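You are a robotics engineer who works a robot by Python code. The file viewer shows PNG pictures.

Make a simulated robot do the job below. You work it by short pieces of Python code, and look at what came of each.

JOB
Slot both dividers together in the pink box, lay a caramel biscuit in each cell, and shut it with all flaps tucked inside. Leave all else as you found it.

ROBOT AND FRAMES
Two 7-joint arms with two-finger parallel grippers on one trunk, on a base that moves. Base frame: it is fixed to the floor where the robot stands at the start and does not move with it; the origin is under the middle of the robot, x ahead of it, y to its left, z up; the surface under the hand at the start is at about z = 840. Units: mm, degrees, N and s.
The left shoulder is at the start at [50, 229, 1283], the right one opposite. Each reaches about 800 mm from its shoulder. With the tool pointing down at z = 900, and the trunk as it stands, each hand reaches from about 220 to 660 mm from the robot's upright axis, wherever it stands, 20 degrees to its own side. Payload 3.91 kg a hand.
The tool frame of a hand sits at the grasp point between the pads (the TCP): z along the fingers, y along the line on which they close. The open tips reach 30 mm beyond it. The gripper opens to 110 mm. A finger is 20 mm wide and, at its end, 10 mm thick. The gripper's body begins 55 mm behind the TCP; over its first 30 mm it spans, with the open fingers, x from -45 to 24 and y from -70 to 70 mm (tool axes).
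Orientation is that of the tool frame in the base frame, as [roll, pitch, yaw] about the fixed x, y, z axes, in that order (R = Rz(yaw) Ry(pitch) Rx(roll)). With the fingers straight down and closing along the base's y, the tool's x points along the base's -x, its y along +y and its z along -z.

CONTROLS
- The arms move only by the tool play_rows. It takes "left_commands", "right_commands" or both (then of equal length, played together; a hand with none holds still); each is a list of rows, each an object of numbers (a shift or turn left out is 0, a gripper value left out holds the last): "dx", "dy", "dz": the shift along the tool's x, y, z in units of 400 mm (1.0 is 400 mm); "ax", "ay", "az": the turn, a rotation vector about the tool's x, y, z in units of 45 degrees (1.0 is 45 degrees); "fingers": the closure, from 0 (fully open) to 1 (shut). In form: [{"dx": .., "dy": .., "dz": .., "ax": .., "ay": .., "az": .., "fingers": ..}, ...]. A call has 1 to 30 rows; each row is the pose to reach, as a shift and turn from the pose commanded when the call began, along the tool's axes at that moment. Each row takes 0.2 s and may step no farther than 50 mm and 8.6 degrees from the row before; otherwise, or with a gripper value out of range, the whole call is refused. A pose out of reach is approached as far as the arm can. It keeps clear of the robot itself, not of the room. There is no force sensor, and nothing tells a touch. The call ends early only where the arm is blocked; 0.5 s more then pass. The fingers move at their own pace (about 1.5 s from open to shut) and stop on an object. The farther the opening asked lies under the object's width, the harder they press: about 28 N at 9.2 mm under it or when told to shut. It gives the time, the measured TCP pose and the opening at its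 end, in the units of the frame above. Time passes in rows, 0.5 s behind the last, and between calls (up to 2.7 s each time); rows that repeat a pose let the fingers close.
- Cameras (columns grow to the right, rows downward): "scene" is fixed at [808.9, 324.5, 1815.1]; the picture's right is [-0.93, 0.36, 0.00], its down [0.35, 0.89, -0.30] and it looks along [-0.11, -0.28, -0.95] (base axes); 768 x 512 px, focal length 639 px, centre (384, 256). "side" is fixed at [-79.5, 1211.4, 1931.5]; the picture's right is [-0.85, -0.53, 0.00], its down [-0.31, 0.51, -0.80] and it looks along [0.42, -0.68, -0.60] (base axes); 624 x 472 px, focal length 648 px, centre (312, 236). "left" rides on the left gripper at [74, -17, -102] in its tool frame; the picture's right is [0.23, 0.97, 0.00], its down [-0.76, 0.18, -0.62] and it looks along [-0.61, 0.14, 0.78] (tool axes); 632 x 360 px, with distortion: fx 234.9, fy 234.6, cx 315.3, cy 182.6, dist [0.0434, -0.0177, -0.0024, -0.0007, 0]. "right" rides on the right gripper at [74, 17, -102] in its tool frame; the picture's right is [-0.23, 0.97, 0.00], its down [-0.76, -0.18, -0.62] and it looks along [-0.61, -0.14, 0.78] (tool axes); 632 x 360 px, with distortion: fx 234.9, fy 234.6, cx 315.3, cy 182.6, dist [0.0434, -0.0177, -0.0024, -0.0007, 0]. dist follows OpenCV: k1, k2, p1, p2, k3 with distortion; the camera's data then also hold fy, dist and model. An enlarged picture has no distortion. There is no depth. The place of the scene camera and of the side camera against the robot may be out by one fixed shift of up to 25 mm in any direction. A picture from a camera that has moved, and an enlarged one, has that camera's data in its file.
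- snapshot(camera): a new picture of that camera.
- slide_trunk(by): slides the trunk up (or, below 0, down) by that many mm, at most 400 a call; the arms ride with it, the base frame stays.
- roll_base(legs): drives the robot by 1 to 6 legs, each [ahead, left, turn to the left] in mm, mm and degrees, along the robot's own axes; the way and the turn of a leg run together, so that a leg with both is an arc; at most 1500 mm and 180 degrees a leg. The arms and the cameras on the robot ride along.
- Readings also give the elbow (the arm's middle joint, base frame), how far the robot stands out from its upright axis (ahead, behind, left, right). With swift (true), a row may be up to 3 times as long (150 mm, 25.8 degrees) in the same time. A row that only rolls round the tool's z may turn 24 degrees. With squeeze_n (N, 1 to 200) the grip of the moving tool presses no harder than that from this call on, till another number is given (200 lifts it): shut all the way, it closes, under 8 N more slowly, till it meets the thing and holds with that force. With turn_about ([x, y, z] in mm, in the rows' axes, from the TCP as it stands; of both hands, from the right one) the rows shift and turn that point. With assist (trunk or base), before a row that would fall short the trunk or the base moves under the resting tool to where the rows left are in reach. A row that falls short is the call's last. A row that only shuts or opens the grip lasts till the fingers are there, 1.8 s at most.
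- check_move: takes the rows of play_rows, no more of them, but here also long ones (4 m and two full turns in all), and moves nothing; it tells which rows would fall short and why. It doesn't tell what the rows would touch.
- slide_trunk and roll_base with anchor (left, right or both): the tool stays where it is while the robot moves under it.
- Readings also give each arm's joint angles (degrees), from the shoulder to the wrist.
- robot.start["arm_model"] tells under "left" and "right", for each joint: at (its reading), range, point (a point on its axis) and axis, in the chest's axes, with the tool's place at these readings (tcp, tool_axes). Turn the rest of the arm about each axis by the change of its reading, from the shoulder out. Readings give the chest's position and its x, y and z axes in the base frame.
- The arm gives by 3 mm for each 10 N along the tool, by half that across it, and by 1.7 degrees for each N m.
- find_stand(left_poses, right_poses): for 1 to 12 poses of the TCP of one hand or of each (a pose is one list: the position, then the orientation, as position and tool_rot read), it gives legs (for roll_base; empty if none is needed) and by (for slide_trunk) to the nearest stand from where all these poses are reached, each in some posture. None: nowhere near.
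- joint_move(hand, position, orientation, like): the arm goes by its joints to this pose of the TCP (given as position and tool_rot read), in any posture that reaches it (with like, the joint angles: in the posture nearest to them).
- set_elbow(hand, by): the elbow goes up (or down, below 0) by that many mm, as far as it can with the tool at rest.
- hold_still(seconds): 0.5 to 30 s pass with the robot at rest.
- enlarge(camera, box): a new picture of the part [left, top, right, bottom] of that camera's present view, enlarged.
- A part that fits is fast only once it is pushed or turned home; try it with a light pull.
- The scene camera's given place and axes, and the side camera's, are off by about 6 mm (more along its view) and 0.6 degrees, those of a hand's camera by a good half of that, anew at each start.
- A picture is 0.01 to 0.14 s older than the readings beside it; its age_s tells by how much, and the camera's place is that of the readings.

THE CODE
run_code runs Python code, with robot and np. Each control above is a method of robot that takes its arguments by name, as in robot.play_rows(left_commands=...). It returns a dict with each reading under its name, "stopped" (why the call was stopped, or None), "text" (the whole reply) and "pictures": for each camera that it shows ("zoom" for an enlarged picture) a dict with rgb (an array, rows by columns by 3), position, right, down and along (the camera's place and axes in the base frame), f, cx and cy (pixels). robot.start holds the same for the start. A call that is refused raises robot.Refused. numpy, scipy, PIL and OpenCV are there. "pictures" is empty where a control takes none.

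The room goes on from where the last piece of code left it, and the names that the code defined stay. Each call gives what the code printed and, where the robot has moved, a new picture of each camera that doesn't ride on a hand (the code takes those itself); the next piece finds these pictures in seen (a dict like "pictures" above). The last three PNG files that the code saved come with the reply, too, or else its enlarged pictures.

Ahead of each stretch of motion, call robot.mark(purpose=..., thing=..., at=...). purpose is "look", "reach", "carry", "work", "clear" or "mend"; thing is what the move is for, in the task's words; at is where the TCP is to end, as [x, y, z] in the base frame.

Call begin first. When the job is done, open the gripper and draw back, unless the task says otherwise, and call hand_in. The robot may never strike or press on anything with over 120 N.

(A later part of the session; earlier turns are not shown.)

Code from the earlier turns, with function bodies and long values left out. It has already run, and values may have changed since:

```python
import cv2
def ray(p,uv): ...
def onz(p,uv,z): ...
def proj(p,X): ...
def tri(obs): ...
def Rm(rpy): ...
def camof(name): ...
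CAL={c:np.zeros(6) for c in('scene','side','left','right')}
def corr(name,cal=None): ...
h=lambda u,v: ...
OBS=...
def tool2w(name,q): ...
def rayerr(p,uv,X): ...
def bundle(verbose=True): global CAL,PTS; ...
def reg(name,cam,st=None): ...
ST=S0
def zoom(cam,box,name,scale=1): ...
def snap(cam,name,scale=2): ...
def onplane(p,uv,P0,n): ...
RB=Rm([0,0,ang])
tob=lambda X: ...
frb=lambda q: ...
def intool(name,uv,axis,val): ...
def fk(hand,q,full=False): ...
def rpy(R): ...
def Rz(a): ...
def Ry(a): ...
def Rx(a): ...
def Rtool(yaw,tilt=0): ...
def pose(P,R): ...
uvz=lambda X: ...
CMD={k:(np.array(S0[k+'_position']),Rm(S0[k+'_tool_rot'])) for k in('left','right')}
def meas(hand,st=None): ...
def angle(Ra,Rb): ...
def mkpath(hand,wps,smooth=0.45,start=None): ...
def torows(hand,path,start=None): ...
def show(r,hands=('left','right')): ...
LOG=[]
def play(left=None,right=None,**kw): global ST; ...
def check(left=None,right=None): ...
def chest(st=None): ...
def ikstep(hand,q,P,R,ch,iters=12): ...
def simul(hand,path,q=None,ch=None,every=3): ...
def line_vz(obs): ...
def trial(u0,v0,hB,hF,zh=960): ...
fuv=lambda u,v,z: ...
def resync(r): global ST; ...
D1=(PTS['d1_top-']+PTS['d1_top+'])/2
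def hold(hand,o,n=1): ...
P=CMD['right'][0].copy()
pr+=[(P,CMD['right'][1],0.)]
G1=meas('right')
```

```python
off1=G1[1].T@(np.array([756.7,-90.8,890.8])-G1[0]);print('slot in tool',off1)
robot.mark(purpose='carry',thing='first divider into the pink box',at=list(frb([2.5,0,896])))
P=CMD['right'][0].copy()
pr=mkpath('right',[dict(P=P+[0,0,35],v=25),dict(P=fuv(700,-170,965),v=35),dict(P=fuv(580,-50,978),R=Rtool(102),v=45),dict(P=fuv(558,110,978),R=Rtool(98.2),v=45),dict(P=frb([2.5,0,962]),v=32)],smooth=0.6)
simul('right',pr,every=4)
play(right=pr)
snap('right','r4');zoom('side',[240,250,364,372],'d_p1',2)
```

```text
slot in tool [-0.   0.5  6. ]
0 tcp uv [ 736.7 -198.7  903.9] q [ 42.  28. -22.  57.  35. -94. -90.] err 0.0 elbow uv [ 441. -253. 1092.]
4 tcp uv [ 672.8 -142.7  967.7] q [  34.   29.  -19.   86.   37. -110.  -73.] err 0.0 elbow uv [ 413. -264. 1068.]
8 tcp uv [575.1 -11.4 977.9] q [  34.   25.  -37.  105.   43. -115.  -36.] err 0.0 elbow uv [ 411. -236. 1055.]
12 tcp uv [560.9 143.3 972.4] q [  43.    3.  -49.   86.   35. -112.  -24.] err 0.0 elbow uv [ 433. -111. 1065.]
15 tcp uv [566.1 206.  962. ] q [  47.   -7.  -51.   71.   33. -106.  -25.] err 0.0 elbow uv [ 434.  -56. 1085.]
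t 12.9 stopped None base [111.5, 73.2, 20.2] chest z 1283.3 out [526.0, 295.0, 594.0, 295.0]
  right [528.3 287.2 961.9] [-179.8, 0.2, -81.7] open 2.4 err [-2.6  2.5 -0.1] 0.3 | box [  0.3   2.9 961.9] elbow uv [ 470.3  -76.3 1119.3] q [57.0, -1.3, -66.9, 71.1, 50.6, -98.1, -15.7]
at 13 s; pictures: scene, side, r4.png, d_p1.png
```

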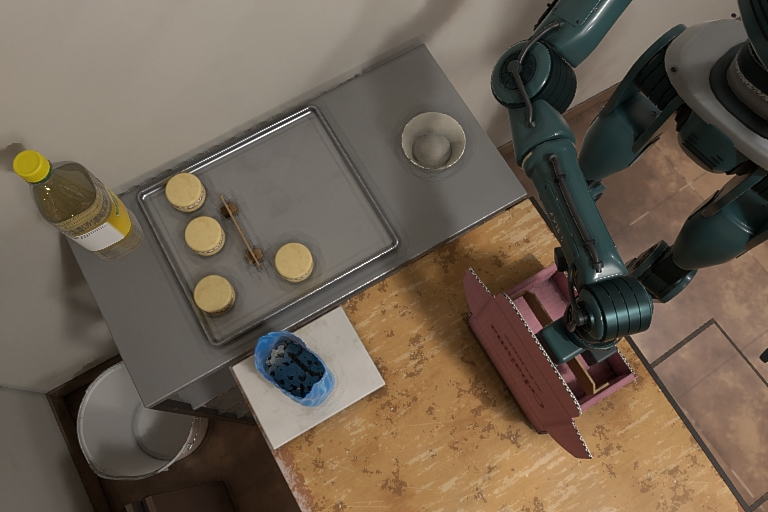

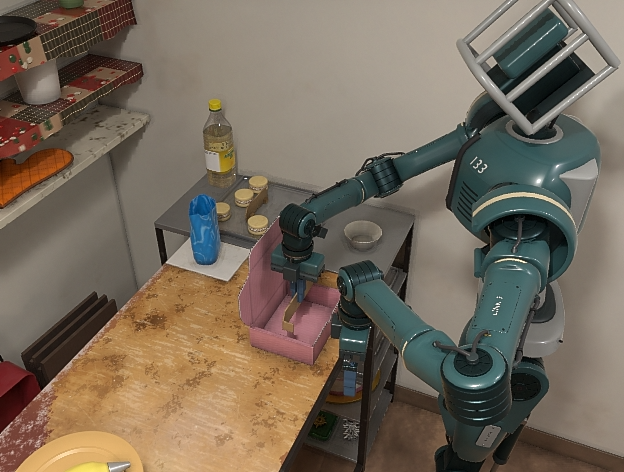

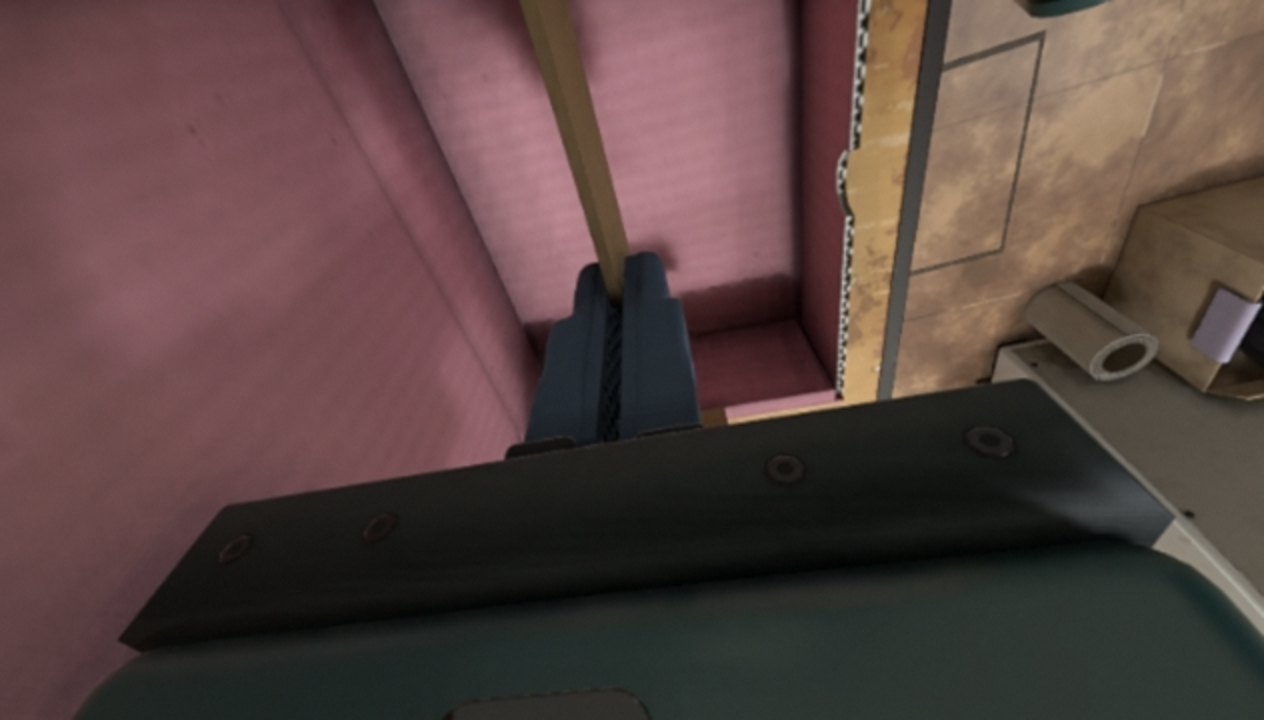

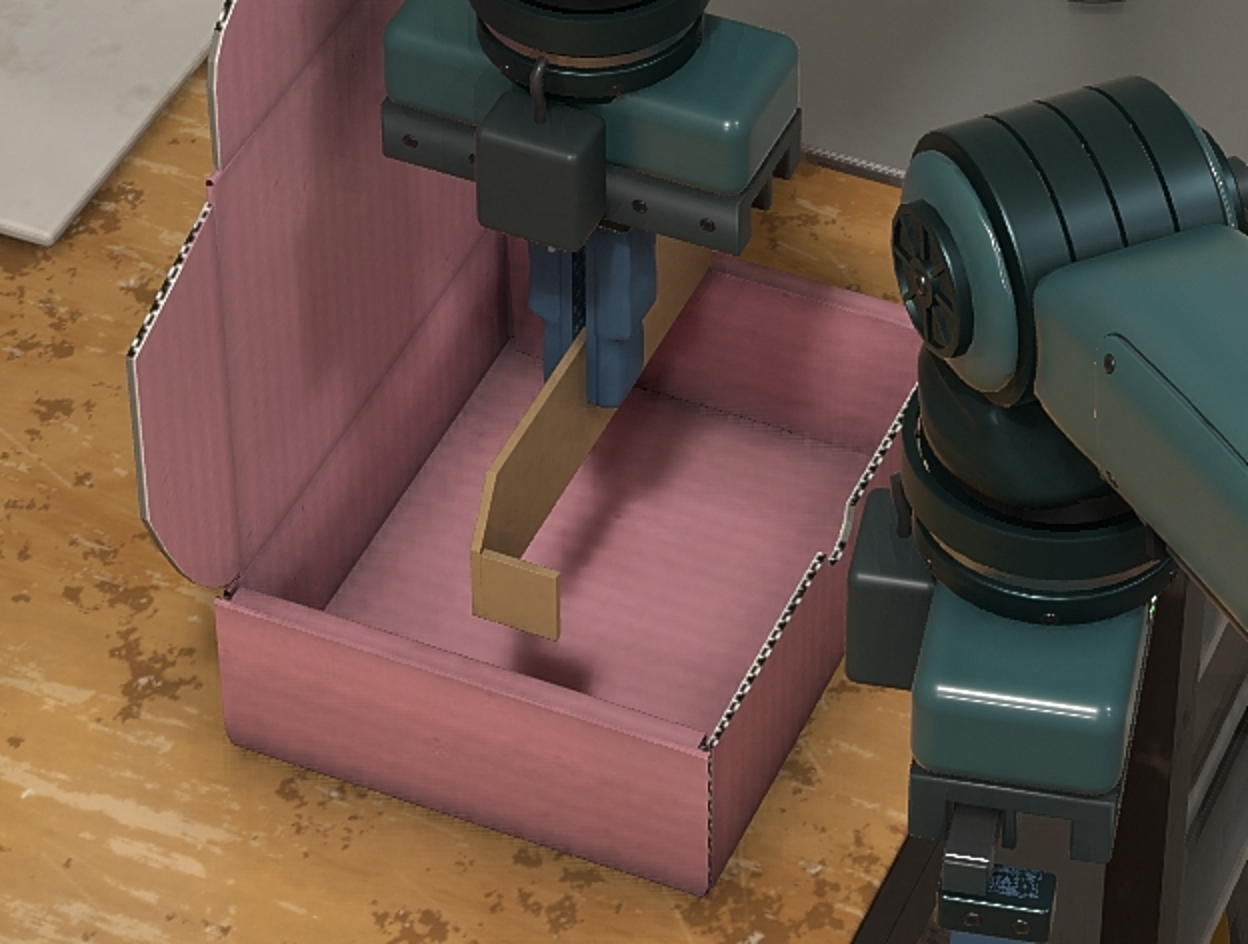

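```python
zoom('scene',[495,260,645,420],'s_p1',2); zoom('right',[240,0,460,230],'r4_z',2)
```

```text
at 13 s; pictures: s_p1.png, r4_z.png
```

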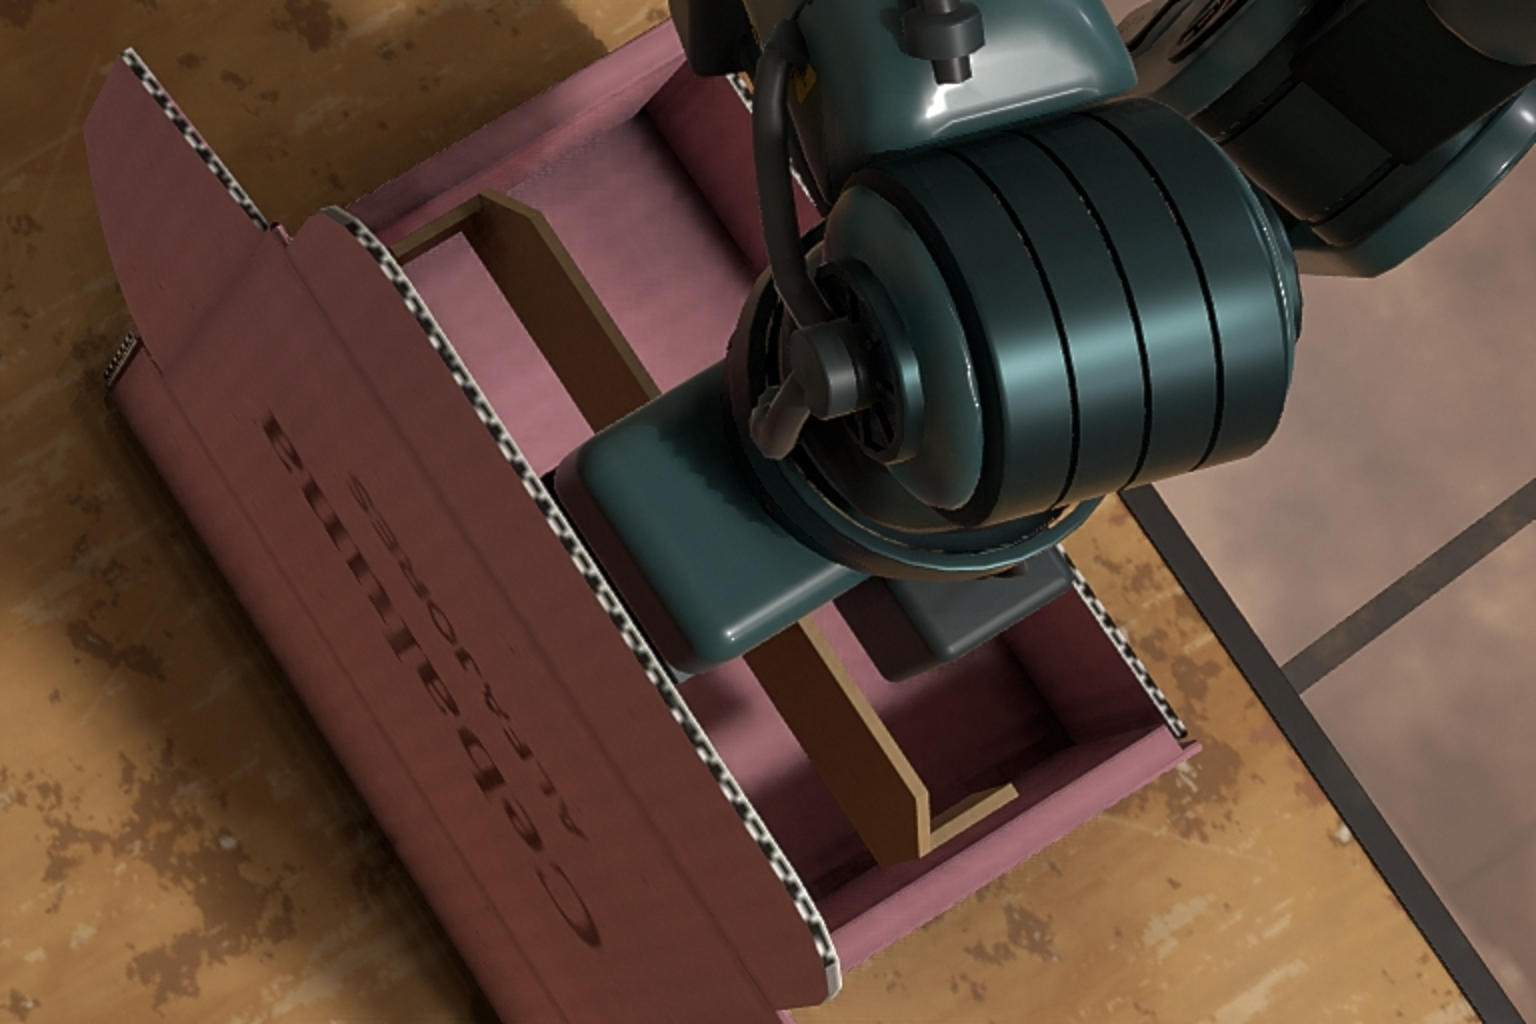

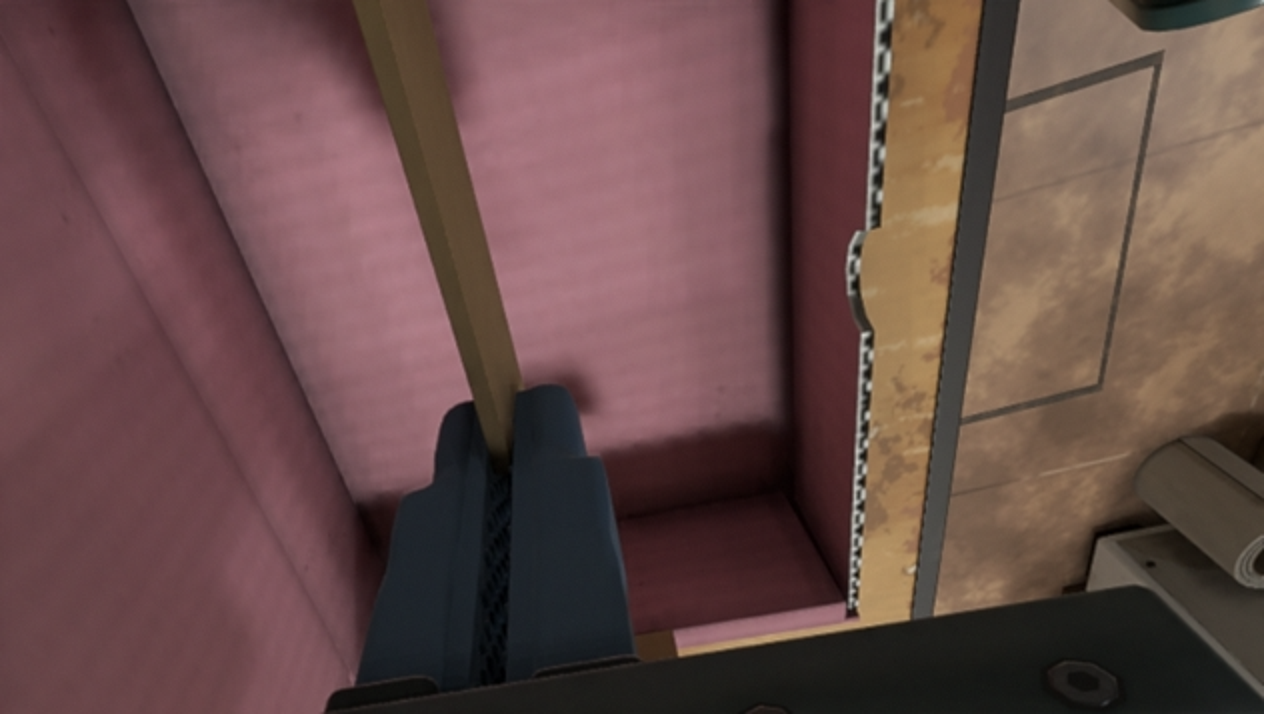

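```python
def T(*obs):
    X,e=tri([(corr(n),uv) for n,uv in obs]);return X,e
for nm,o in dict(top=[('s_p1',h(921,794)),('d_p1',h(492,472))],foot=[('s_p1',h(1014,790)),('d_p1',h(558,573))],bot=[('s_p1',h(920,858)),('d_p1',h(473,614))],FL=[('s_p1',h(1201,747)),('d_p1',h(706,753))]).items():
    X,e=T(*o);print(nm,tob(X),e)
print('top-',tob(onz(corr('s_p1'),h(538,216),956)),'top+',tob(onz(corr('s_p1'),h(921,794),956)))
for uv in[(865,231),(866,335),(852,610),(845,603),(678,630)]:print(uv,tob(onz(corr('r4_z'),h(*uv),898.8)))
print('floor corner',tob(onz(corr('r4_z'),h(788,492),844)),tob(onz(corr('r4_z'),h(358,503),844)))
X,e=T(('r4_z',h(788,492)),('l_box',h(945,115)));print(tob(X),e)
X,e=T(('r4_z',h(358,503)),('l_box',h(786,566)));print(tob(X),e)
```

```text
top [  0.8  71.4 954.7] [0.1, 0.1]
foot [-23.8  82.  934.2] [0.3, 0.3]
bot [ -2.   87.  915.2] [2.5, 2.5]
FL [-76.8  98.5 899.9] [0.2, 0.2]
top- [  1.3 -70.9 956. ] top+ [  1.2  71.2 956. ]
(865, 231) [-74.4  -8.8 898.8]
(866, 335) [-75.8  14.  898.8]
(852, 610) [-76.4  99.2 898.8]
(845, 603) [-74.3  95.9 898.8]
(678, 630) [-25.9  96.  898.8]
floor corner [-72.8  92.8 844. ] [ 74.2  63.9 844. ]
[-68.8  78.9 861.4] [1.2, 1.2]
[161.8 186.2 645.2] [5.2, 5.2]
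at 13 s; pictures: none, as the robot has not moved
```

```python
def rel(hand,d=(0,0,0)): return CMD[hand][0]+RB@np.array(d,float)
CMD['right']=meas('right')
pr=mkpath('right',[dict(P=rel('right',(1.5,0,-50)),v=28),dict(P=rel('right',(1.5,0,-64.3)),v=10)])
play(right=pr)
play(right=hold('right',16))
snap('right','r5')
robot.mark(purpose='clear',thing='first divider',at=list(rel('right',(-10,0,55))))
play(right=mkpath('right',[dict(P=rel('right',(0,0,30)),v=28),dict(P=rel('right',(-8,0,55)),v=28)]))
snap('right','r6');zoom('side',[240,250,364,372],'d_p2',2)
```

```text
t 14.1 stopped None base [111.5, 73.2, 20.2] chest z 1283.3 out [527.0, 295.0, 594.0, 295.0]
  right [529.3 285.4 896.5] [-179.9, 0.1, -81.6] open 2.4 err [-0.5 -2.  -1.1] 0.17 | box [  1.    0.9 896.5] elbow uv [ 453.6  -72.2 1101.5] q [52.6, -2.6, -69.6, 63.2, 47.2, -89.6, -19.2]
t 14.7 stopped None base [111.5, 73.2, 20.2] chest z 1283.3 out [527.0, 295.0, 594.0, 295.0]
  right [529.2 285.5 896.6] [-179.9, 0.1, -81.6] open 16.7 err [-0.6 -1.9 -1. ] 0.17 | box [  0.9   1.  896.6] elbow uv [ 453.6  -72.2 1101.5] q [52.6, -2.6, -69.6, 63.3, 47.2, -89.6, -19.2]
t 16.0 stopped None base [111.5, 73.2, 20.2] chest z 1283.5 out [520.0, 295.0, 594.0, 295.0]
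  right [524.5 284.8 951.3] [-179.8, 0.1, -81.6] open 16.7 err [ 2.6 -1.5 -1.3] 0.14 | box [ -3.8   1.  951.3] elbow uv [ 467.2  -78.  1118.3] q [56.3, -0.8, -68.5, 71.6, 50.8, -96.7, -14.8]
at 16 s; pictures: scene, side, r5.png, r6.png, d_p2.png
```

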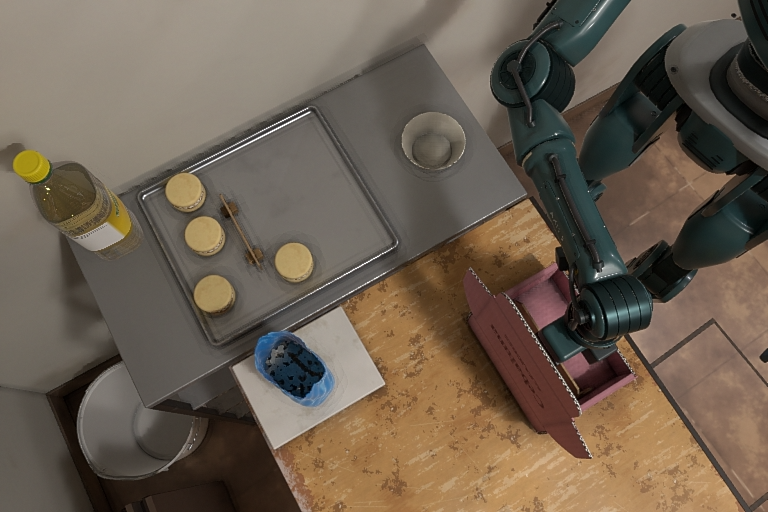

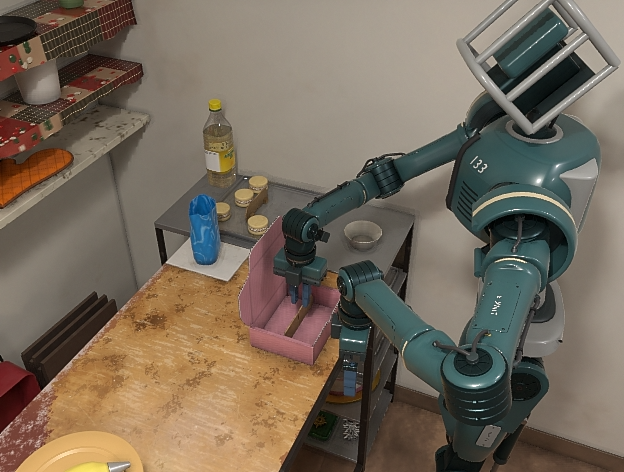

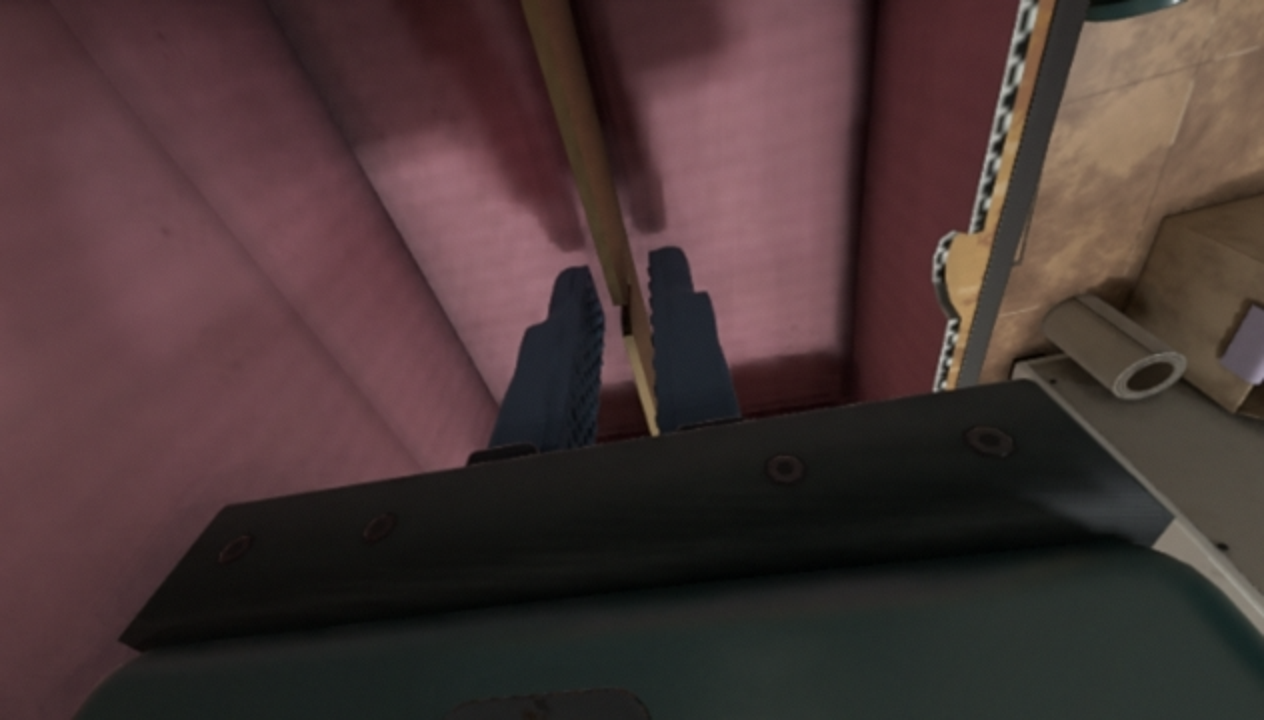

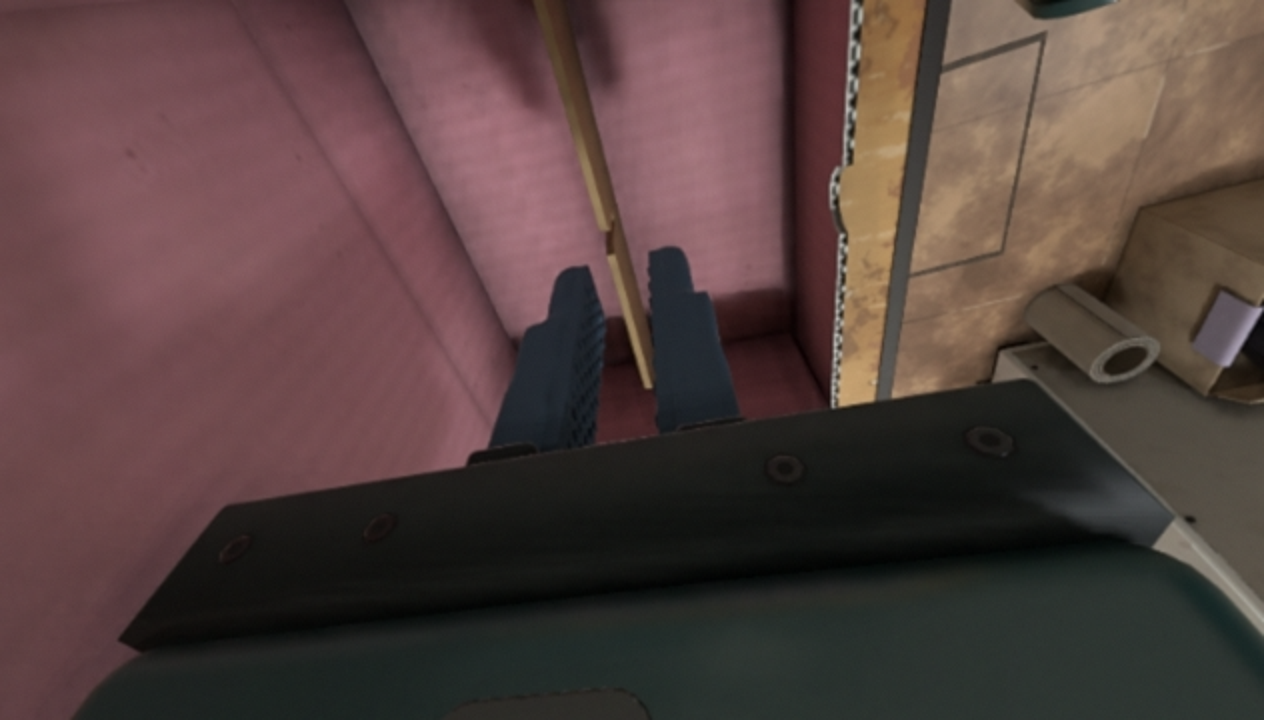

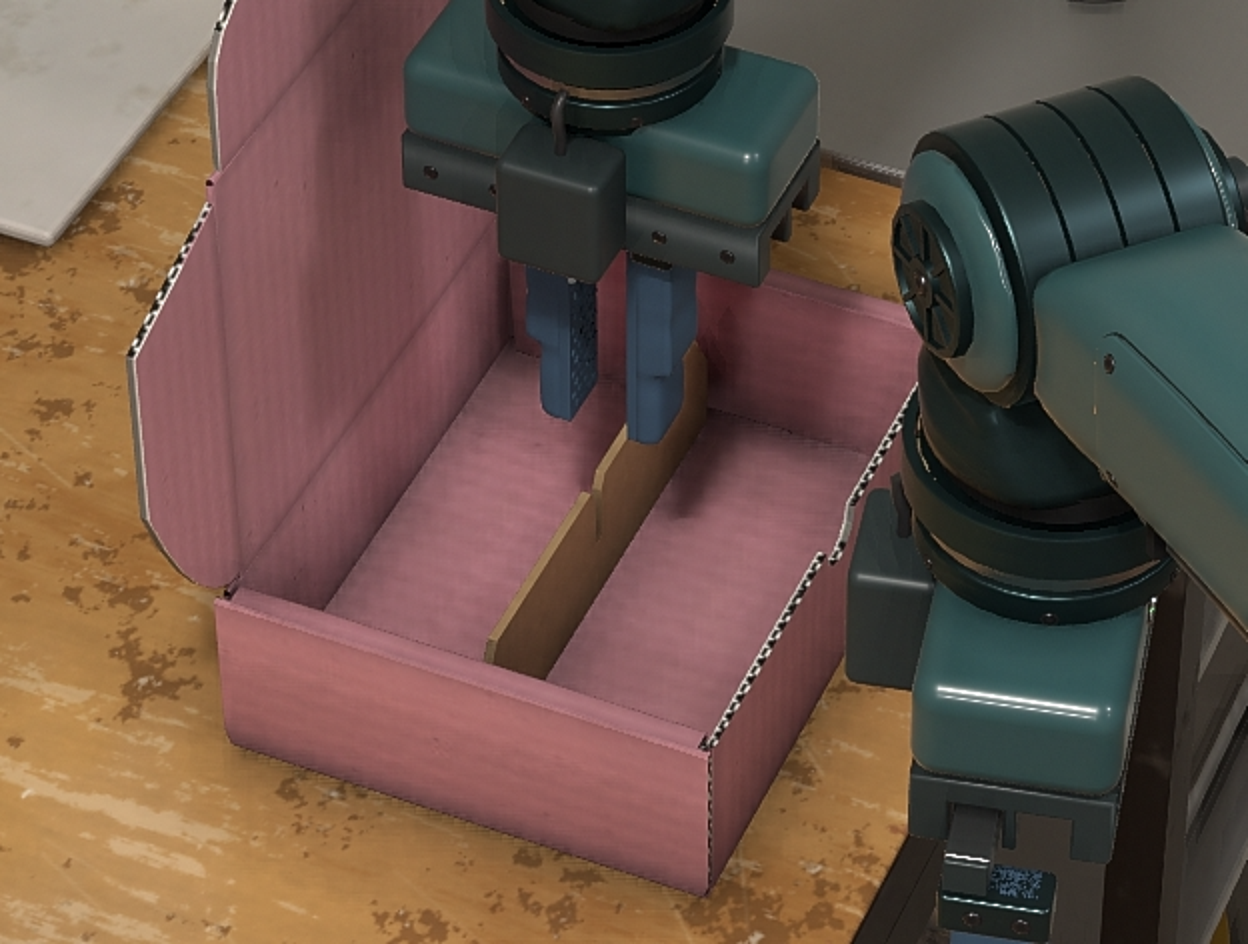

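```python
for n,a,b,c,d in[('r6',(605,229),(613,253),(846,167),(843,236)),('r5',(620,304),(629,336),(957,232),(953,320))]:
    print(n,'slot',tob((onz(corr(n),h(*a),890.3)+onz(corr(n),h(*b),890.3))/2),'notch',tob((onz(corr(n),h(*c),898.8)+onz(corr(n),h(*d),898.8))/2))
print('side',[tob(onz(corr('d_p2'),h(*uv),890.3)) for uv in[(587,492),(599,470),(491,640),(695,344)]])
print('scene',tob(onz(corr('s_b3'),(548,370),898.8)),tob(onz(corr('s_b3'),(604,447),898.8)))
import copy
AM=copy.deepcopy(robot.start['arm_model'])
for k in AM: AM[k]['range'][5]=[-104,104]
def legto(u,v,hd):
    x,y,h0=ST['robot x, y, heading'];D=fuv(u,v,0)-[x,y,0];th=hd-h0
    d=Rz(-(h0+th/2))@D/np.sinc(np.radians(th)/2/np.pi);return [float(d[0]),float(d[1]),float(th)]
print(legto(130,5,68))
x,y,h0=ST['robot x, y, heading'];q=np.array(ST['right_joint angles']);P,R=meas('right')
for s in np.linspace(0,1,9):
    b=np.array([x,y,0])*(1-s)+fuv(130,5,0)*s;ch=(b+[0,0,1283],Rz(h0+(68-h0)*s));q,e,el=ikstep('right',q,P,R,ch);print(q.round(0),round(e,1),uvz(el).round(0))
CH2=ch;Q2=q
D2=(PTS['d2_top-']+PTS['d2_top+'])/2;t2=PTS['d2_top+']-PTS['d2_top-'];t2[2]=0;t2/=np.linalg.norm(t2);y2=np.degrees(np.arctan2(t2[1],t2[0]));print(D2,y2)
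Gp=D2+t2*19
pr=mkpath('right',[dict(P=fuv(545,30,955),R=Rtool(45)),dict(P=fuv(680,-110,955),R=Rtool(-15)),dict(P=Gp+[0,0,55],R=Rtool(y2-180)),dict(P=Gp+[0,0,8]),dict(P=Gp+[0,0,70]),dict(P=fuv(640,-80,965),R=Rtool(-30)),dict(P=fuv(540,30,965),R=Rtool(0)),dict(P=frb([-17,0,962]),R=Rtool(8.2)),dict(P=frb([-17,0,898]))],start=(P,R))
q=simul('right',pr,q=q,ch=ch,every=3)
```

```text
r6 slot [  1.9   1.5 890.3] notch [-75.5   2.6 898.8]
r5 slot [  2.8   0.7 890.3] notch [-73.7   1.2 898.8]
side [array([  1.7,   6.8, 890.3]), array([  2.4,  -3.3, 890.3]), array([  1.7,  74.1, 890.3]), array([ -1.7, -66.7, 890.3])]
scene [-75.2 -11.7 898.8] [-75.9  10.7 898.8]
[-23.440072793864633, -48.53340830951543, 47.8]
[ 56.  -1. -69.  71.  51. -97. -15.] 0.0 [ 468.  -79. 1118.]
[ 55.   6. -66.  78.  51. -98. -11.] 0.0 [ 489.  -84. 1110.]
[ 53.  12. -64.  83.  51. -99.  -7.] 0.0 [ 510.  -88. 1105.]
[  51.   19.  -62.   89.   52. -100.   -3.] 0.0 [ 529.  -90. 1101.]
[  48.   25.  -59.   94.   53. -100.    1.] 0.0 [ 548.  -91. 1099.]
[  45.   32.  -56.   99.   54. -100.    4.] 0.0 [ 566.  -91. 1099.]
[ 42.  39. -53. 104.  55. -99.   8.] 0.0 [ 584.  -90. 1103.]
[ 37.  46. -50. 109.  57. -98.  11.] 0.0 [ 602.  -89. 1111.]
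[ 32.  54. -46. 113.  59. -95.  15.] 0.0 [ 620.  -87. 1125.]
[896.6 -60.5 890.3] 98.41098605459614
0 tcp uv [559.  197.4 951.5] q [ 31.  55. -45. 115.  59. -95.  18.] err 0.0 elbow uv [ 620.  -97. 1128.]
3 tcp uv [552.9 124.4 953. ] q [ 17.  69. -38. 127.  62. -87.  42.] err 0.0 elbow uv [ 625. -166. 1169.]
6 tcp uv [546.8  50.  954.6] q [  1.  90. -36. 136.  63. -66.  69.] err 0.0 elbow uv [ 629. -209. 1273.]
9 tcp uv [582.   -8.4 955. ] q [ -1. 109. -48. 134.  68. -43.  85.] err 0.0 elbow uv [ 618. -204. 1371.]
12 tcp uv [632.6 -60.9 955. ] q [  1. 117. -58. 126.  81. -29.  88.] err 0.0 elbow uv [ 603. -203. 1408.]
15 tcp uv [ 684.8 -110.2  954.7] q [  5. 118. -67. 115. 103. -26.  81.] err 0.0 elbow uv [ 595. -211. 1413.]
18 tcp uv [ 751.3 -131.1  951.5] q [  8. 113. -67.  99. 118. -33.  84.] err 0.0 elbow uv [ 602. -220. 1387.]
21 tcp uv [ 818.4 -151.   948.2] q [  8. 105. -63.  80. 126. -43.  93.] err 0.0 elbow uv [ 615. -220. 1349.]
24 tcp uv [ 877.2 -168.5  930.9] q [  8.  93. -53.  56. 122. -55. 103.] err 0.0 elbow uv [ 627. -213. 1282.]
27 tcp uv [ 858.1 -161.2  959.8] q [  6. 101. -57.  67. 127. -51. 102.] err 0.0 elbow uv [ 622. -216. 1327.]
30 tcp uv [ 754.8 -122.8  962.7] q [  5. 115. -64.  99. 121. -34.  99.] err 0.0 elbow uv [ 603. -213. 1396.]
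33 tcp uv [651.4 -83.1 964.7] q [ -7. 123. -58. 123.  95. -20. 113.] err 0.0 elbow uv [ 600. -177. 1436.]
36 tcp uv [572.9  -6.1 965. ] q [-14. 117. -38. 137.  67. -36. 131.] err 0.0 elbow uv [ 621. -168. 1404.]
39 tcp uv [542.5  97.3 963.9] q [-55. 113.  18. 133.  72. -53. 128.] err 0.0 elbow uv [ 655. -111. 1339.]
42 tcp uv [546.5 203.  948. ] q [-66. 138.  27. 115.  89. -41. 123.] err 0.0 elbow uv [ 638.   26. 1363.]
44 tcp uv [546.6 206.  898. ] q [-66. 147.  16. 113.  89. -25. 126.] err 21.4 elbow uv [ 620.   65. 1372.]
at 16 s; pictures: none, as the robot has not moved
```

```python
for lim in(115,112,110,108,106,104):
    AM['right']['range'][5]=[-lim,lim];out=[]
    for bef,paths,aft in LOG[3:]:
        if 'right' in paths and len(paths['right'])>2:
            q=simul('right',paths['right'],q=bef['right_joint angles'],ch=chest(bef),every=0);out.append((q-aft['right_joint angles']).round(0))
    print(lim,*out)
```

```text
115 [-10.  -6.  16.  -0. -18.  -8.  -9.] [ 0. -0. -0. -0.  0.  0.  0.] [-1. -1.  1.  0. -1. -1. -0.]
112 [ -7.  -4.  11.  -0. -12.  -6.  -6.] [ 0. -0. -0. -0.  0.  0.  0.] [-1. -1.  1.  0. -1. -1. -0.]
110 [-5. -3.  8. -0. -9. -5. -4.] [ 0. -0. -0. -0.  0.  0.  0.] [-1. -1.  1.  0. -1. -1. -0.]
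108 [-4. -2.  6. -0. -6. -3. -3.] [ 0. -0. -0. -0.  0.  0.  0.] [-1. -1.  1.  0. -1. -1. -0.]
106 [-2. -1.  3. -0. -3. -2. -2.] [ 0. -0. -0. -0.  0.  0.  0.] [-1. -1.  1.  0. -1. -1. -0.]
104 [-0.  0.  1. -0. -0. -0. -0.] [ 0. -0. -0. -0.  0.  0.  0.] [-1. -1.  1.  0. -1. -1. -0.]
at 16 s; pictures: none, as the robot has not moved
```

```python
AM=copy.deepcopy(robot.start['arm_model'])
for k in AM:
    for j in range(7): AM[k]['range'][j]=[AM[k]['range'][j][0]+(10 if j!=3 else 5),AM[k]['range'][j][1]-(10 if j!=3 else 5)]
    AM[k]['ax']=np.array([np.array(a)/np.linalg.norm(a) for a in AM[k]['axis']]);AM[k]['pt']=np.array(AM[k]['point'])
def rod(a,t):
    K=np.array([[0,-a[2],a[1]],[a[2],0,-a[0]],[-a[1],a[0],0]]);return np.eye(3)+np.sin(t)*K+(1-np.cos(t))*K@K
def fkj(hand,q):
    m=AM[hand];R=np.eye(3);t=np.zeros(3);pts=np.zeros((7,3));axs=np.zeros((7,3))
    for i in range(7):
        a=m['ax'][i];p=m['pt'][i];pts[i]=R@p+t;axs[i]=R@a
        Ri=rod(a,np.radians(q[i]-m['at'][i]));t=t+R@(p-Ri@p);R=R@Ri
    T=R@np.array(m['tcp'])+t;RT=R@np.array(m['tool_axes']).T
    J=np.vstack([np.cross(axs,T-pts).T,axs.T*200])*np.pi/180
    return T,RT,pts,J
def ikstep(hand,q,P,R,ch,iters=14):
    c,Rc=ch;Pt=Rc.T@(P-c);Rt=Rc.T@R;q=np.array(q,float);rg=np.array(AM[hand]['range'],float)
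    rg[:,0]=np.minimum(rg[:,0],q);rg[:,1]=np.maximum(rg[:,1],q)
    for _ in range(iters):
        T,RT,pts,J=fkj(hand,q);e=np.r_[Pt-T,cv2.Rodrigues(Rt@RT.T)[0][:,0]*200]
        if np.linalg.norm(e)<0.1:break
        free=np.ones(7,bool)
        for _2 in range(3):
            Jf=J*free;d=Jf.T@np.linalg.solve(Jf@Jf.T+0.01*np.eye(6),e)
            bad=free&(((q<=rg[:,0]+1e-6)&(d<0))|((q>=rg[:,1]-1e-6)&(d>0)))
            if not bad.any():break
            free&=~bad
        q=np.clip(q+d*min(1,5/max(abs(d).max(),1e-9)),rg[:,0],rg[:,1])
    T,RT,pts,J=fkj(hand,q);return q,np.linalg.norm(np.r_[Pt-T,cv2.Rodrigues(Rt@RT.T)[0][:,0]*200]),c+Rc@pts[3]
BIS={'b1':np.array([835.1,19,874.5]),'b2':np.array([950.9,-72.7,875]),'b3':np.array([957.9,-155.2,875]),'b4':onz(corr('s_tray'),(221,422),875)}
print(BIS['b4'])
def seq(tilt):
    W=[('to d2',[dict(P=fuv(570,0,950),R=Rtool(40)),dict(P=fuv(700,-100,950),R=Rtool(-20)),dict(P=Gp+[0,0,55],R=Rtool(y2-180)),dict(P=Gp+[0,0,8])]),
    ('d2 in',[dict(P=Gp+[0,0,60]),dict(P=fuv(680,-90,960),R=Rtool(-40)),dict(P=fuv(555,10,965),R=Rtool(0)),dict(P=frb([-17,0,962]),R=Rtool(8.2)),dict(P=frb([-17,0,898]))])]
    for b,c in(('b3',(36,43)),('b2',(36,-43)),('b4',(-33,43)),('b1',(-33,-43))):
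        R=Rtool(5,tilt);Rb=Rtool(8.2,tilt);B=BIS[b].copy();B[2]=863;B=B-30*R[:,2];C=frb([c[0],c[1],863])-30*Rb[:,2]
        W.append(('to '+b,[dict(P=[*LASTC[:2],945]) if False else dict(P=None),dict(P=fuv(570,0,945),R=Rb),dict(P=B+[0,0,45],R=R),dict(P=B)]))
        W.append((b+' in',[dict(P=B+[0,0,55]),dict(P=fuv(570,0,960),R=Rb),dict(P=C+[0,0,68]),dict(P=C)]))
    return W
def runseq(u0,v0,hd,dz,tilt,verbose=False):
    x,y,h0=ST['robot x, y, heading'];q=np.array(ST['right_joint angles']);P,R=meas('right')
    for s in np.linspace(0,1,6):
        b=np.array([x,y,0])*(1-s)+fuv(u0,v0,0)*s;ch=(b+[0,0,1283+dz*s],Rz(h0+(hd-h0)*s));q,e,el=ikstep('right',q,P,R,ch)
    E=[];EL=[];Q=[]
    for nm,w in seq(tilt):
        for d in w:
            if d['P'] is None: d['P']=np.array([P[0],P[1],945])
        path=mkpath('right',w,start=(P,R));n0=len(E)
        for P,R,o in path:
            q,e,el=ikstep('right',q,P,R,ch);E.append(e);EL.append(uvz(el));Q.append(q)
        if verbose: print('  ',nm,'err',round(max(E[n0:])),'elbow v min',round(np.array(EL)[n0:,1].min()),'z',np.array(EL)[n0:,2].min().round(),np.array(EL)[n0:,2].max().round(),'end',q.round(0),uvz(el).round(0))
    EL=np.array(EL);Q=np.array(Q)
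    print((u0,v0,hd,dz,tilt),'err',round(max(E),1),'elbow v',round(EL[:,1].min()),'u',round(EL[:,0].max()),'z',round(EL[:,2].min()),round(EL[:,2].max()),'q4',Q[:,3].min().round(),Q[:,3].max().round())
for cfg in[(130,0,48,-60,22),(130,0,53,-40,22),(130,-30,53,0,22),(130,-30,58,0,20),(130,0,58,0,20),(130,-30,58,-50,16),(130,30,48,-60,25),(130,0,43,-60,27)]: runseq(*cfg)
```

```text
[964.9  22.7 875. ]
(130, 0, 48, -60, 22) err 0.1 elbow v -381 u 611 z 1061 1233 q4 42.0 138.0
(130, 0, 53, -40, 22) err 5.5 elbow v -355 u 617 z 1063 1292 q4 46.0 139.0
(130, -30, 53, 0, 22) err 0.1 elbow v -370 u 606 z 1073 1292 q4 36.0 133.0
(130, -30, 58, 0, 20) err 0.1 elbow v -333 u 614 z 1070 1347 q4 40.0 136.0
(130, 0, 58, 0, 20) err 0.1 elbow v -304 u 611 z 1068 1380 q4 41.0 139.0
(130, -30, 58, -50, 16) err 0.4 elbow v -353 u 628 z 1062 1301 q4 42.0 139.0
(130, 30, 48, -60, 25) err 14.5 elbow v -358 u 614 z 1060 1261 q4 43.0 139.0
(130, 0, 43, -60, 27) err 0.1 elbow v -393 u 600 z 1064 1205 q4 36.0 136.0
at 16 s; pictures: none, as the robot has not moved
```

```python
def boxpts(x,y,z,n=(5,3,14)):
    return np.array([[a,b,c] for a in np.linspace(*x,n[0]) for b in np.linspace(*y,n[1]) for c in np.linspace(*z,n[2])])
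def fingerpts(o):
    p=np.vstack([boxpts((-10,10),(o/2,o/2+10),(2,30)),boxpts((-11,11),(o/2,o/2+14.8),(-42,2),(5,3,23))]);return np.vstack([p,p*[1,-1,1]])
BODY=np.vstack([boxpts((-24,24),(-55,55),(-100,-55),(3,7,4)),boxpts((-45,-24),(-16,16),(-105,-60),(2,3,4)),boxpts((65,108),(0,34),(-130,-88),(3,3,3)),boxpts((-45,45),(-45,45),(-230,-100),(3,3,6))])
def sdbox(X,lo,hi):
    lo=np.array(lo,float);hi=np.array(hi,float);d=np.maximum(lo-X,X-hi);return np.linalg.norm(np.maximum(d,0),axis=1)+np.minimum(d.max(1),0)
DU,DV=2.0,0.0
def obstacles():
    return dict(d1=([DU-1.5,DV-84,800],[DU+1.5,DV+84,890.3]),d2=([DU-68.5,DV-1.5,800],[DU+68.5,DV+1.5,890.3]),
     wl=([-77,90,800],[77,99,899]),wr=([-77,-99,800],[77,-90,899]),wf=([-77,-99,800],[-74,99,899]),wb=([74,-136,800],[77,136,1095]),
     f1=([DU-25.5,DV+81,800],[DU,DV+84,869]),f2=([DU,DV-84,800],[DU+25.5,DV-81,869]))
def cellclear(c,dyaw,tilt,ztip,o=62.5,detail=False):
    R=Rtool(dyaw,tilt);P=np.array([c[0],c[1],ztip])-30*R[:,2]
    X=np.vstack([fingerpts(o),BODY])@R.T+P
    d={k:sdbox(X,*v).min() for k,v in obstacles().items()}
    return d if detail else min(d.values())
from scipy.optimize import minimize
for tilt in(14,20):
  for zt in(863,866):
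    for su,sv in((1,1),(1,-1),(-1,1),(-1,-1)):
        best=[]
        for dy in(-40,-30,-20,-10,0,10,20,30,40):
            b=max((cellclear((DU+su*cu,sv*cv),dy,tilt,zt),cu,cv) for cu in(34,36,38) for cv in(42,43,44,45,46,47))
            best.append((dy,round(float(b[0]),1),b[1],b[2]))
        print(tilt,zt,(su,sv),[b[:2] for b in best],max(best,key=lambda b:b[1]))
```

```text
14 863 (1, 1) [(-40, -1.4), (-30, -1.8), (-20, -1.9), (-10, -1.5), (0, 0.3), (10, -1.0), (20, -0.6), (30, -0.4), (40, -1.4)] (0, 0.3, 38, 43)
14 863 (1, -1) [(-40, -1.4), (-30, -1.1), (-20, -1.1), (-10, -1.0), (0, 0.3), (10, -1.5), (20, -1.9), (30, -1.8), (40, -1.4)] (0, 0.3, 38, 43)
14 863 (-1, 1) [(-40, -0.5), (-30, -1.8), (-20, -1.9), (-10, -1.5), (0, 0.3), (10, -1.0), (20, -0.6), (30, -0.4), (40, -0.5)] (0, 0.3, 38, 43)
14 863 (-1, -1) [(-40, -0.5), (-30, -0.4), (-20, -0.6), (-10, -1.0), (0, 0.3), (10, -1.5), (20, -1.9), (30, -1.8), (40, -0.5)] (0, 0.3, 38, 43)
14 866 (1, 1) [(-40, -1.4), (-30, -1.3), (-20, -1.7), (-10, -1.5), (0, 0.3), (10, -0.9), (20, -0.6), (30, 0.2), (40, -1.4)] (0, 0.3, 38, 43)
14 866 (1, -1) [(-40, -1.4), (-30, -0.7), (-20, -1.1), (-10, -1.0), (0, 0.3), (10, -1.5), (20, -1.7), (30, -1.3), (40, -1.4)] (0, 0.3, 38, 43)
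14 866 (-1, 1) [(-40, -0.0), (-30, -1.4), (-20, -1.7), (-10, -1.5), (0, 0.3), (10, -0.9), (20, -0.6), (30, 0.7), (40, -0.0)] (30, 0.7, 34, 46)
14 866 (-1, -1) [(-40, -0.0), (-30, 0.7), (-20, -0.6), (-10, -0.9), (0, 0.3), (10, -1.5), (20, -1.7), (30, -1.3), (40, -0.0)] (-30, 0.7, 34, 46)
20 863 (1, 1) [(-40, -2.3), (-30, -3.5), (-20, -3.3), (-10, -1.5), (0, 0.3), (10, -0.5), (20, -1.0), (30, -1.0), (40, -1.3)] (0, 0.3, 38, 43)
20 863 (1, -1) [(-40, -1.3), (-30, -1.0), (-20, -1.4), (-10, -0.5), (0, 0.3), (10, -1.5), (20, -3.3), (30, -3.5), (40, -2.3)] (0, 0.3, 38, 43)
20 863 (-1, 1) [(-40, -2.3), (-30, -3.5), (-20, -3.3), (-10, -1.5), (0, 0.3), (10, -0.5), (20, -1.0), (30, -1.2), (40, -1.4)] (0, 0.3, 38, 43)
20 863 (-1, -1) [(-40, -1.4), (-30, -1.2), (-20, -1.0), (-10, -0.5), (0, 0.3), (10, -1.5), (20, -3.3), (30, -3.5), (40, -2.3)] (0, 0.3, 38, 43)
20 866 (1, 1) [(-40, -1.8), (-30, -2.9), (-20, -2.9), (-10, -1.5), (0, 0.3), (10, -0.5), (20, -0.5), (30, -0.6), (40, -1.3)] (0, 0.3, 38, 43)
20 866 (1, -1) [(-40, -1.3), (-30, -0.7), (-20, -1.1), (-10, -0.5), (0, 0.3), (10, -1.5), (20, -2.9), (30, -2.9), (40, -1.8)] (0, 0.3, 38, 43)
20 866 (-1, 1) [(-40, -1.8), (-30, -2.9), (-20, -2.9), (-10, -1.5), (0, 0.3), (10, -0.5), (20, -0.5), (30, -1.1), (40, -1.2)] (0, 0.3, 38, 43)
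20 866 (-1, -1) [(-40, -1.2), (-30, -1.1), (-20, -0.5), (-10, -0.5), (0, 0.3), (10, -1.5), (20, -2.9), (30, -2.9), (40, -1.8)] (0, 0.3, 38, 43)
at 16 s; pictures: none, as the robot has not moved
```

```python
def seq(tilt):
    W=[('to d2',[dict(P=fuv(565,40,945),R=Rtool(60)),dict(P=fuv(700,-70,945),R=Rtool(-10)),dict(P=Gp+[0,0,50],R=Rtool(y2-180)),dict(P=Gp+[0,0,8])]),
    ('d2 in',[dict(P=Gp+[0,0,50]),dict(P=fuv(680,-70,955),R=Rtool(-40)),dict(P=fuv(555,10,962),R=Rtool(0)),dict(P=frb([-17,0,962]),R=Rtool(8.2)),dict(P=frb([-17,0,898]))])]
    for b,c,yw in(('b3',(37,44),3),('b2',(37,-44),5),('b4',(-33,44),8),('b1',(-33,-44),8)):
        R=Rtool(yw,tilt);Rb=Rtool(8.2,tilt);B=BIS[b].copy();B[2]=863;B=B-30*R[:,2];C=frb([c[0],c[1],863])-30*Rb[:,2]
        W.append(('to '+b,[dict(P=None),dict(P=fuv(590,10,945),R=Rb),dict(P=fuv(750,-80,945)),dict(P=B+[0,0,45],R=R),dict(P=B)]))
        W.append((b+' in',[dict(P=B+[0,0,55]),dict(P=fuv(750,-80,955)),dict(P=fuv(590,10,957),R=Rb),dict(P=C+[0,0,66]),dict(P=C)]))
    return W
for cfg in[(130,-5,58,0,20),(130,10,56,0,22),(130,-10,60,0,18)]: runseq(*cfg,verbose=True)
```

```text
to d2 err 0 elbow v min -302 z 1101.0 1289.0 end [ 25.  66. -27.  45.  74. -75. 108.] [ 598. -240. 1169.]
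   d2 in err 0 elbow v min -302 z 1068.0 1317.0 end [ 34.  33. -50.  98.  47. -96.  96.] [ 561.  -94. 1068.]
   to b3 err 0 elbow v min -306 z 1072.0 1320.0 end [ 13.  79. -45.  44. 101. -41.  13.] [ 587. -286. 1214.]
   b3 in err 0 elbow v min -306 z 1072.0 1328.0 end [ 40.  27. -58.  89.  27. -95.  97.] [ 556.  -49. 1072.]
   to b2 err 0 elbow v min -306 z 1076.0 1298.0 end [ 19.  74. -40.  51.  81. -47.  27.] [ 592. -271. 1197.]
   b2 in err 0 elbow v min -306 z 1073.0 1303.0 end [ 29.  40. -54. 107.  27. -95.  99.] [ 566. -136. 1073.]
   to b4 err 0 elbow v min -304 z 1077.0 1292.0 end [ 35.  60. -35.  41.  62. -56.  25.] [ 608. -200. 1156.]
   b4 in err 0 elbow v min -304 z 1093.0 1300.0 end [ 47.  26. -75.  96.  34. -96. 114.] [ 567.  -28. 1093.]
   to b1 err 0 elbow v min -309 z 1097.0 1284.0 end [ 34.  84. -69.  87.  63. -45.  69.] [ 594. -286. 1244.]
   b1 in err 0 elbow v min -311 z 1097.0 1289.0 end [ 41.  40. -75. 113.  32. -97. 118.] [ 586. -107. 1097.]
(130, -5, 58, 0, 20) err 0.1 elbow v -311 u 610 z 1068 1328 q4 41.0 134.0
   to d2 err 0 elbow v min -302 z 1101.0 1279.0 end [ 29.  64. -28.  43.  71. -76. 105.] [ 594. -228. 1165.]
   d2 in err 0 elbow v min -302 z 1068.0 1307.0 end [ 34.  33. -51.  99.  46. -96.  95.] [ 557.  -94. 1068.]
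   to b3 err 0 elbow v min -307 z 1072.0 1313.0 end [ 15.  77. -44.  43.  98. -40.  13.] [ 578. -282. 1208.]
   b3 in err 0 elbow v min -307 z 1072.0 1320.0 end [ 40.  27. -61.  91.  25. -95.  98.] [ 554.  -49. 1072.]
   to b2 err 0 elbow v min -307 z 1076.0 1291.0 end [ 22.  74. -43.  51.  80. -44.  28.] [ 585. -267. 1196.]
   b2 in err 0 elbow v min -307 z 1076.0 1295.0 end [ 30.  41. -57. 108.  25. -95. 100.] [ 563. -135. 1076.]
   to b4 err 0 elbow v min -305 z 1080.0 1285.0 end [ 36.  60. -39.  42.  63. -53.  26.] [ 602. -200. 1158.]
   b4 in err 0 elbow v min -306 z 1097.0 1293.0 end [ 49.  26. -79.  97.  33. -96. 116.] [ 568.  -24. 1097.]
   to b1 err 0 elbow v min -308 z 1101.0 1281.0 end [ 39.  83. -74.  88.  59. -44.  71.] [ 586. -283. 1243.]
   b1 in err 0 elbow v min -311 z 1102.0 1285.0 end [ 43.  40. -79. 115.  30. -97. 120.] [ 586. -103. 1102.]
(130, 10, 56, 0, 22) err 0.1 elbow v -311 u 608 z 1068 1320 q4 42.0 135.0
   to d2 err 0 elbow v min -291 z 1103.0 1311.0 end [ 21.  70. -28.  47.  80. -73. 109.] [ 602. -244. 1180.]
   d2 in err 0 elbow v min -290 z 1068.0 1337.0 end [ 33.  35. -48.  99.  46. -96.  96.] [ 564.  -93. 1068.]
   to b3 err 0 elbow v min -295 z 1072.0 1335.0 end [ 11.  80. -47.  42. 107. -42.  10.] [ 595. -278. 1218.]
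   b3 in err 0 elbow v min -295 z 1072.0 1346.0 end [ 39.  28. -55.  90.  29. -95.  97.] [ 560.  -49. 1072.]
   to b2 err 0 elbow v min -294 z 1076.0 1315.0 end [ 15.  75. -37.  50.  84. -48.  25.] [ 598. -266. 1200.]
   b2 in err 0 elbow v min -293 z 1072.0 1323.0 end [ 27.  41. -49. 107.  29. -95.  98.] [ 567. -137. 1072.]
   to b4 err 0 elbow v min -291 z 1075.0 1313.0 end [ 33.  60. -29.  39.  61. -59.  22.] [ 612. -193. 1155.]
   b4 in err 0 elbow v min -291 z 1090.0 1326.0 end [ 46.  28. -72.  96.  35. -96. 113.] [ 570.  -30. 1090.]
   to b1 err 0 elbow v min -302 z 1094.0 1296.0 end [ 29.  86. -65.  87.  67. -45.  67.] [ 600. -281. 1250.]
   b1 in err 0 elbow v min -305 z 1094.0 1301.0 end [ 38.  42. -70. 114.  33. -97. 117.] [ 588. -110. 1094.]
(130, -10, 60, 0, 18) err 0.1 elbow v -305 u 613 z 1068 1346 q4 39.0 135.0
at 16 s; pictures: none, as the robot has not moved
```

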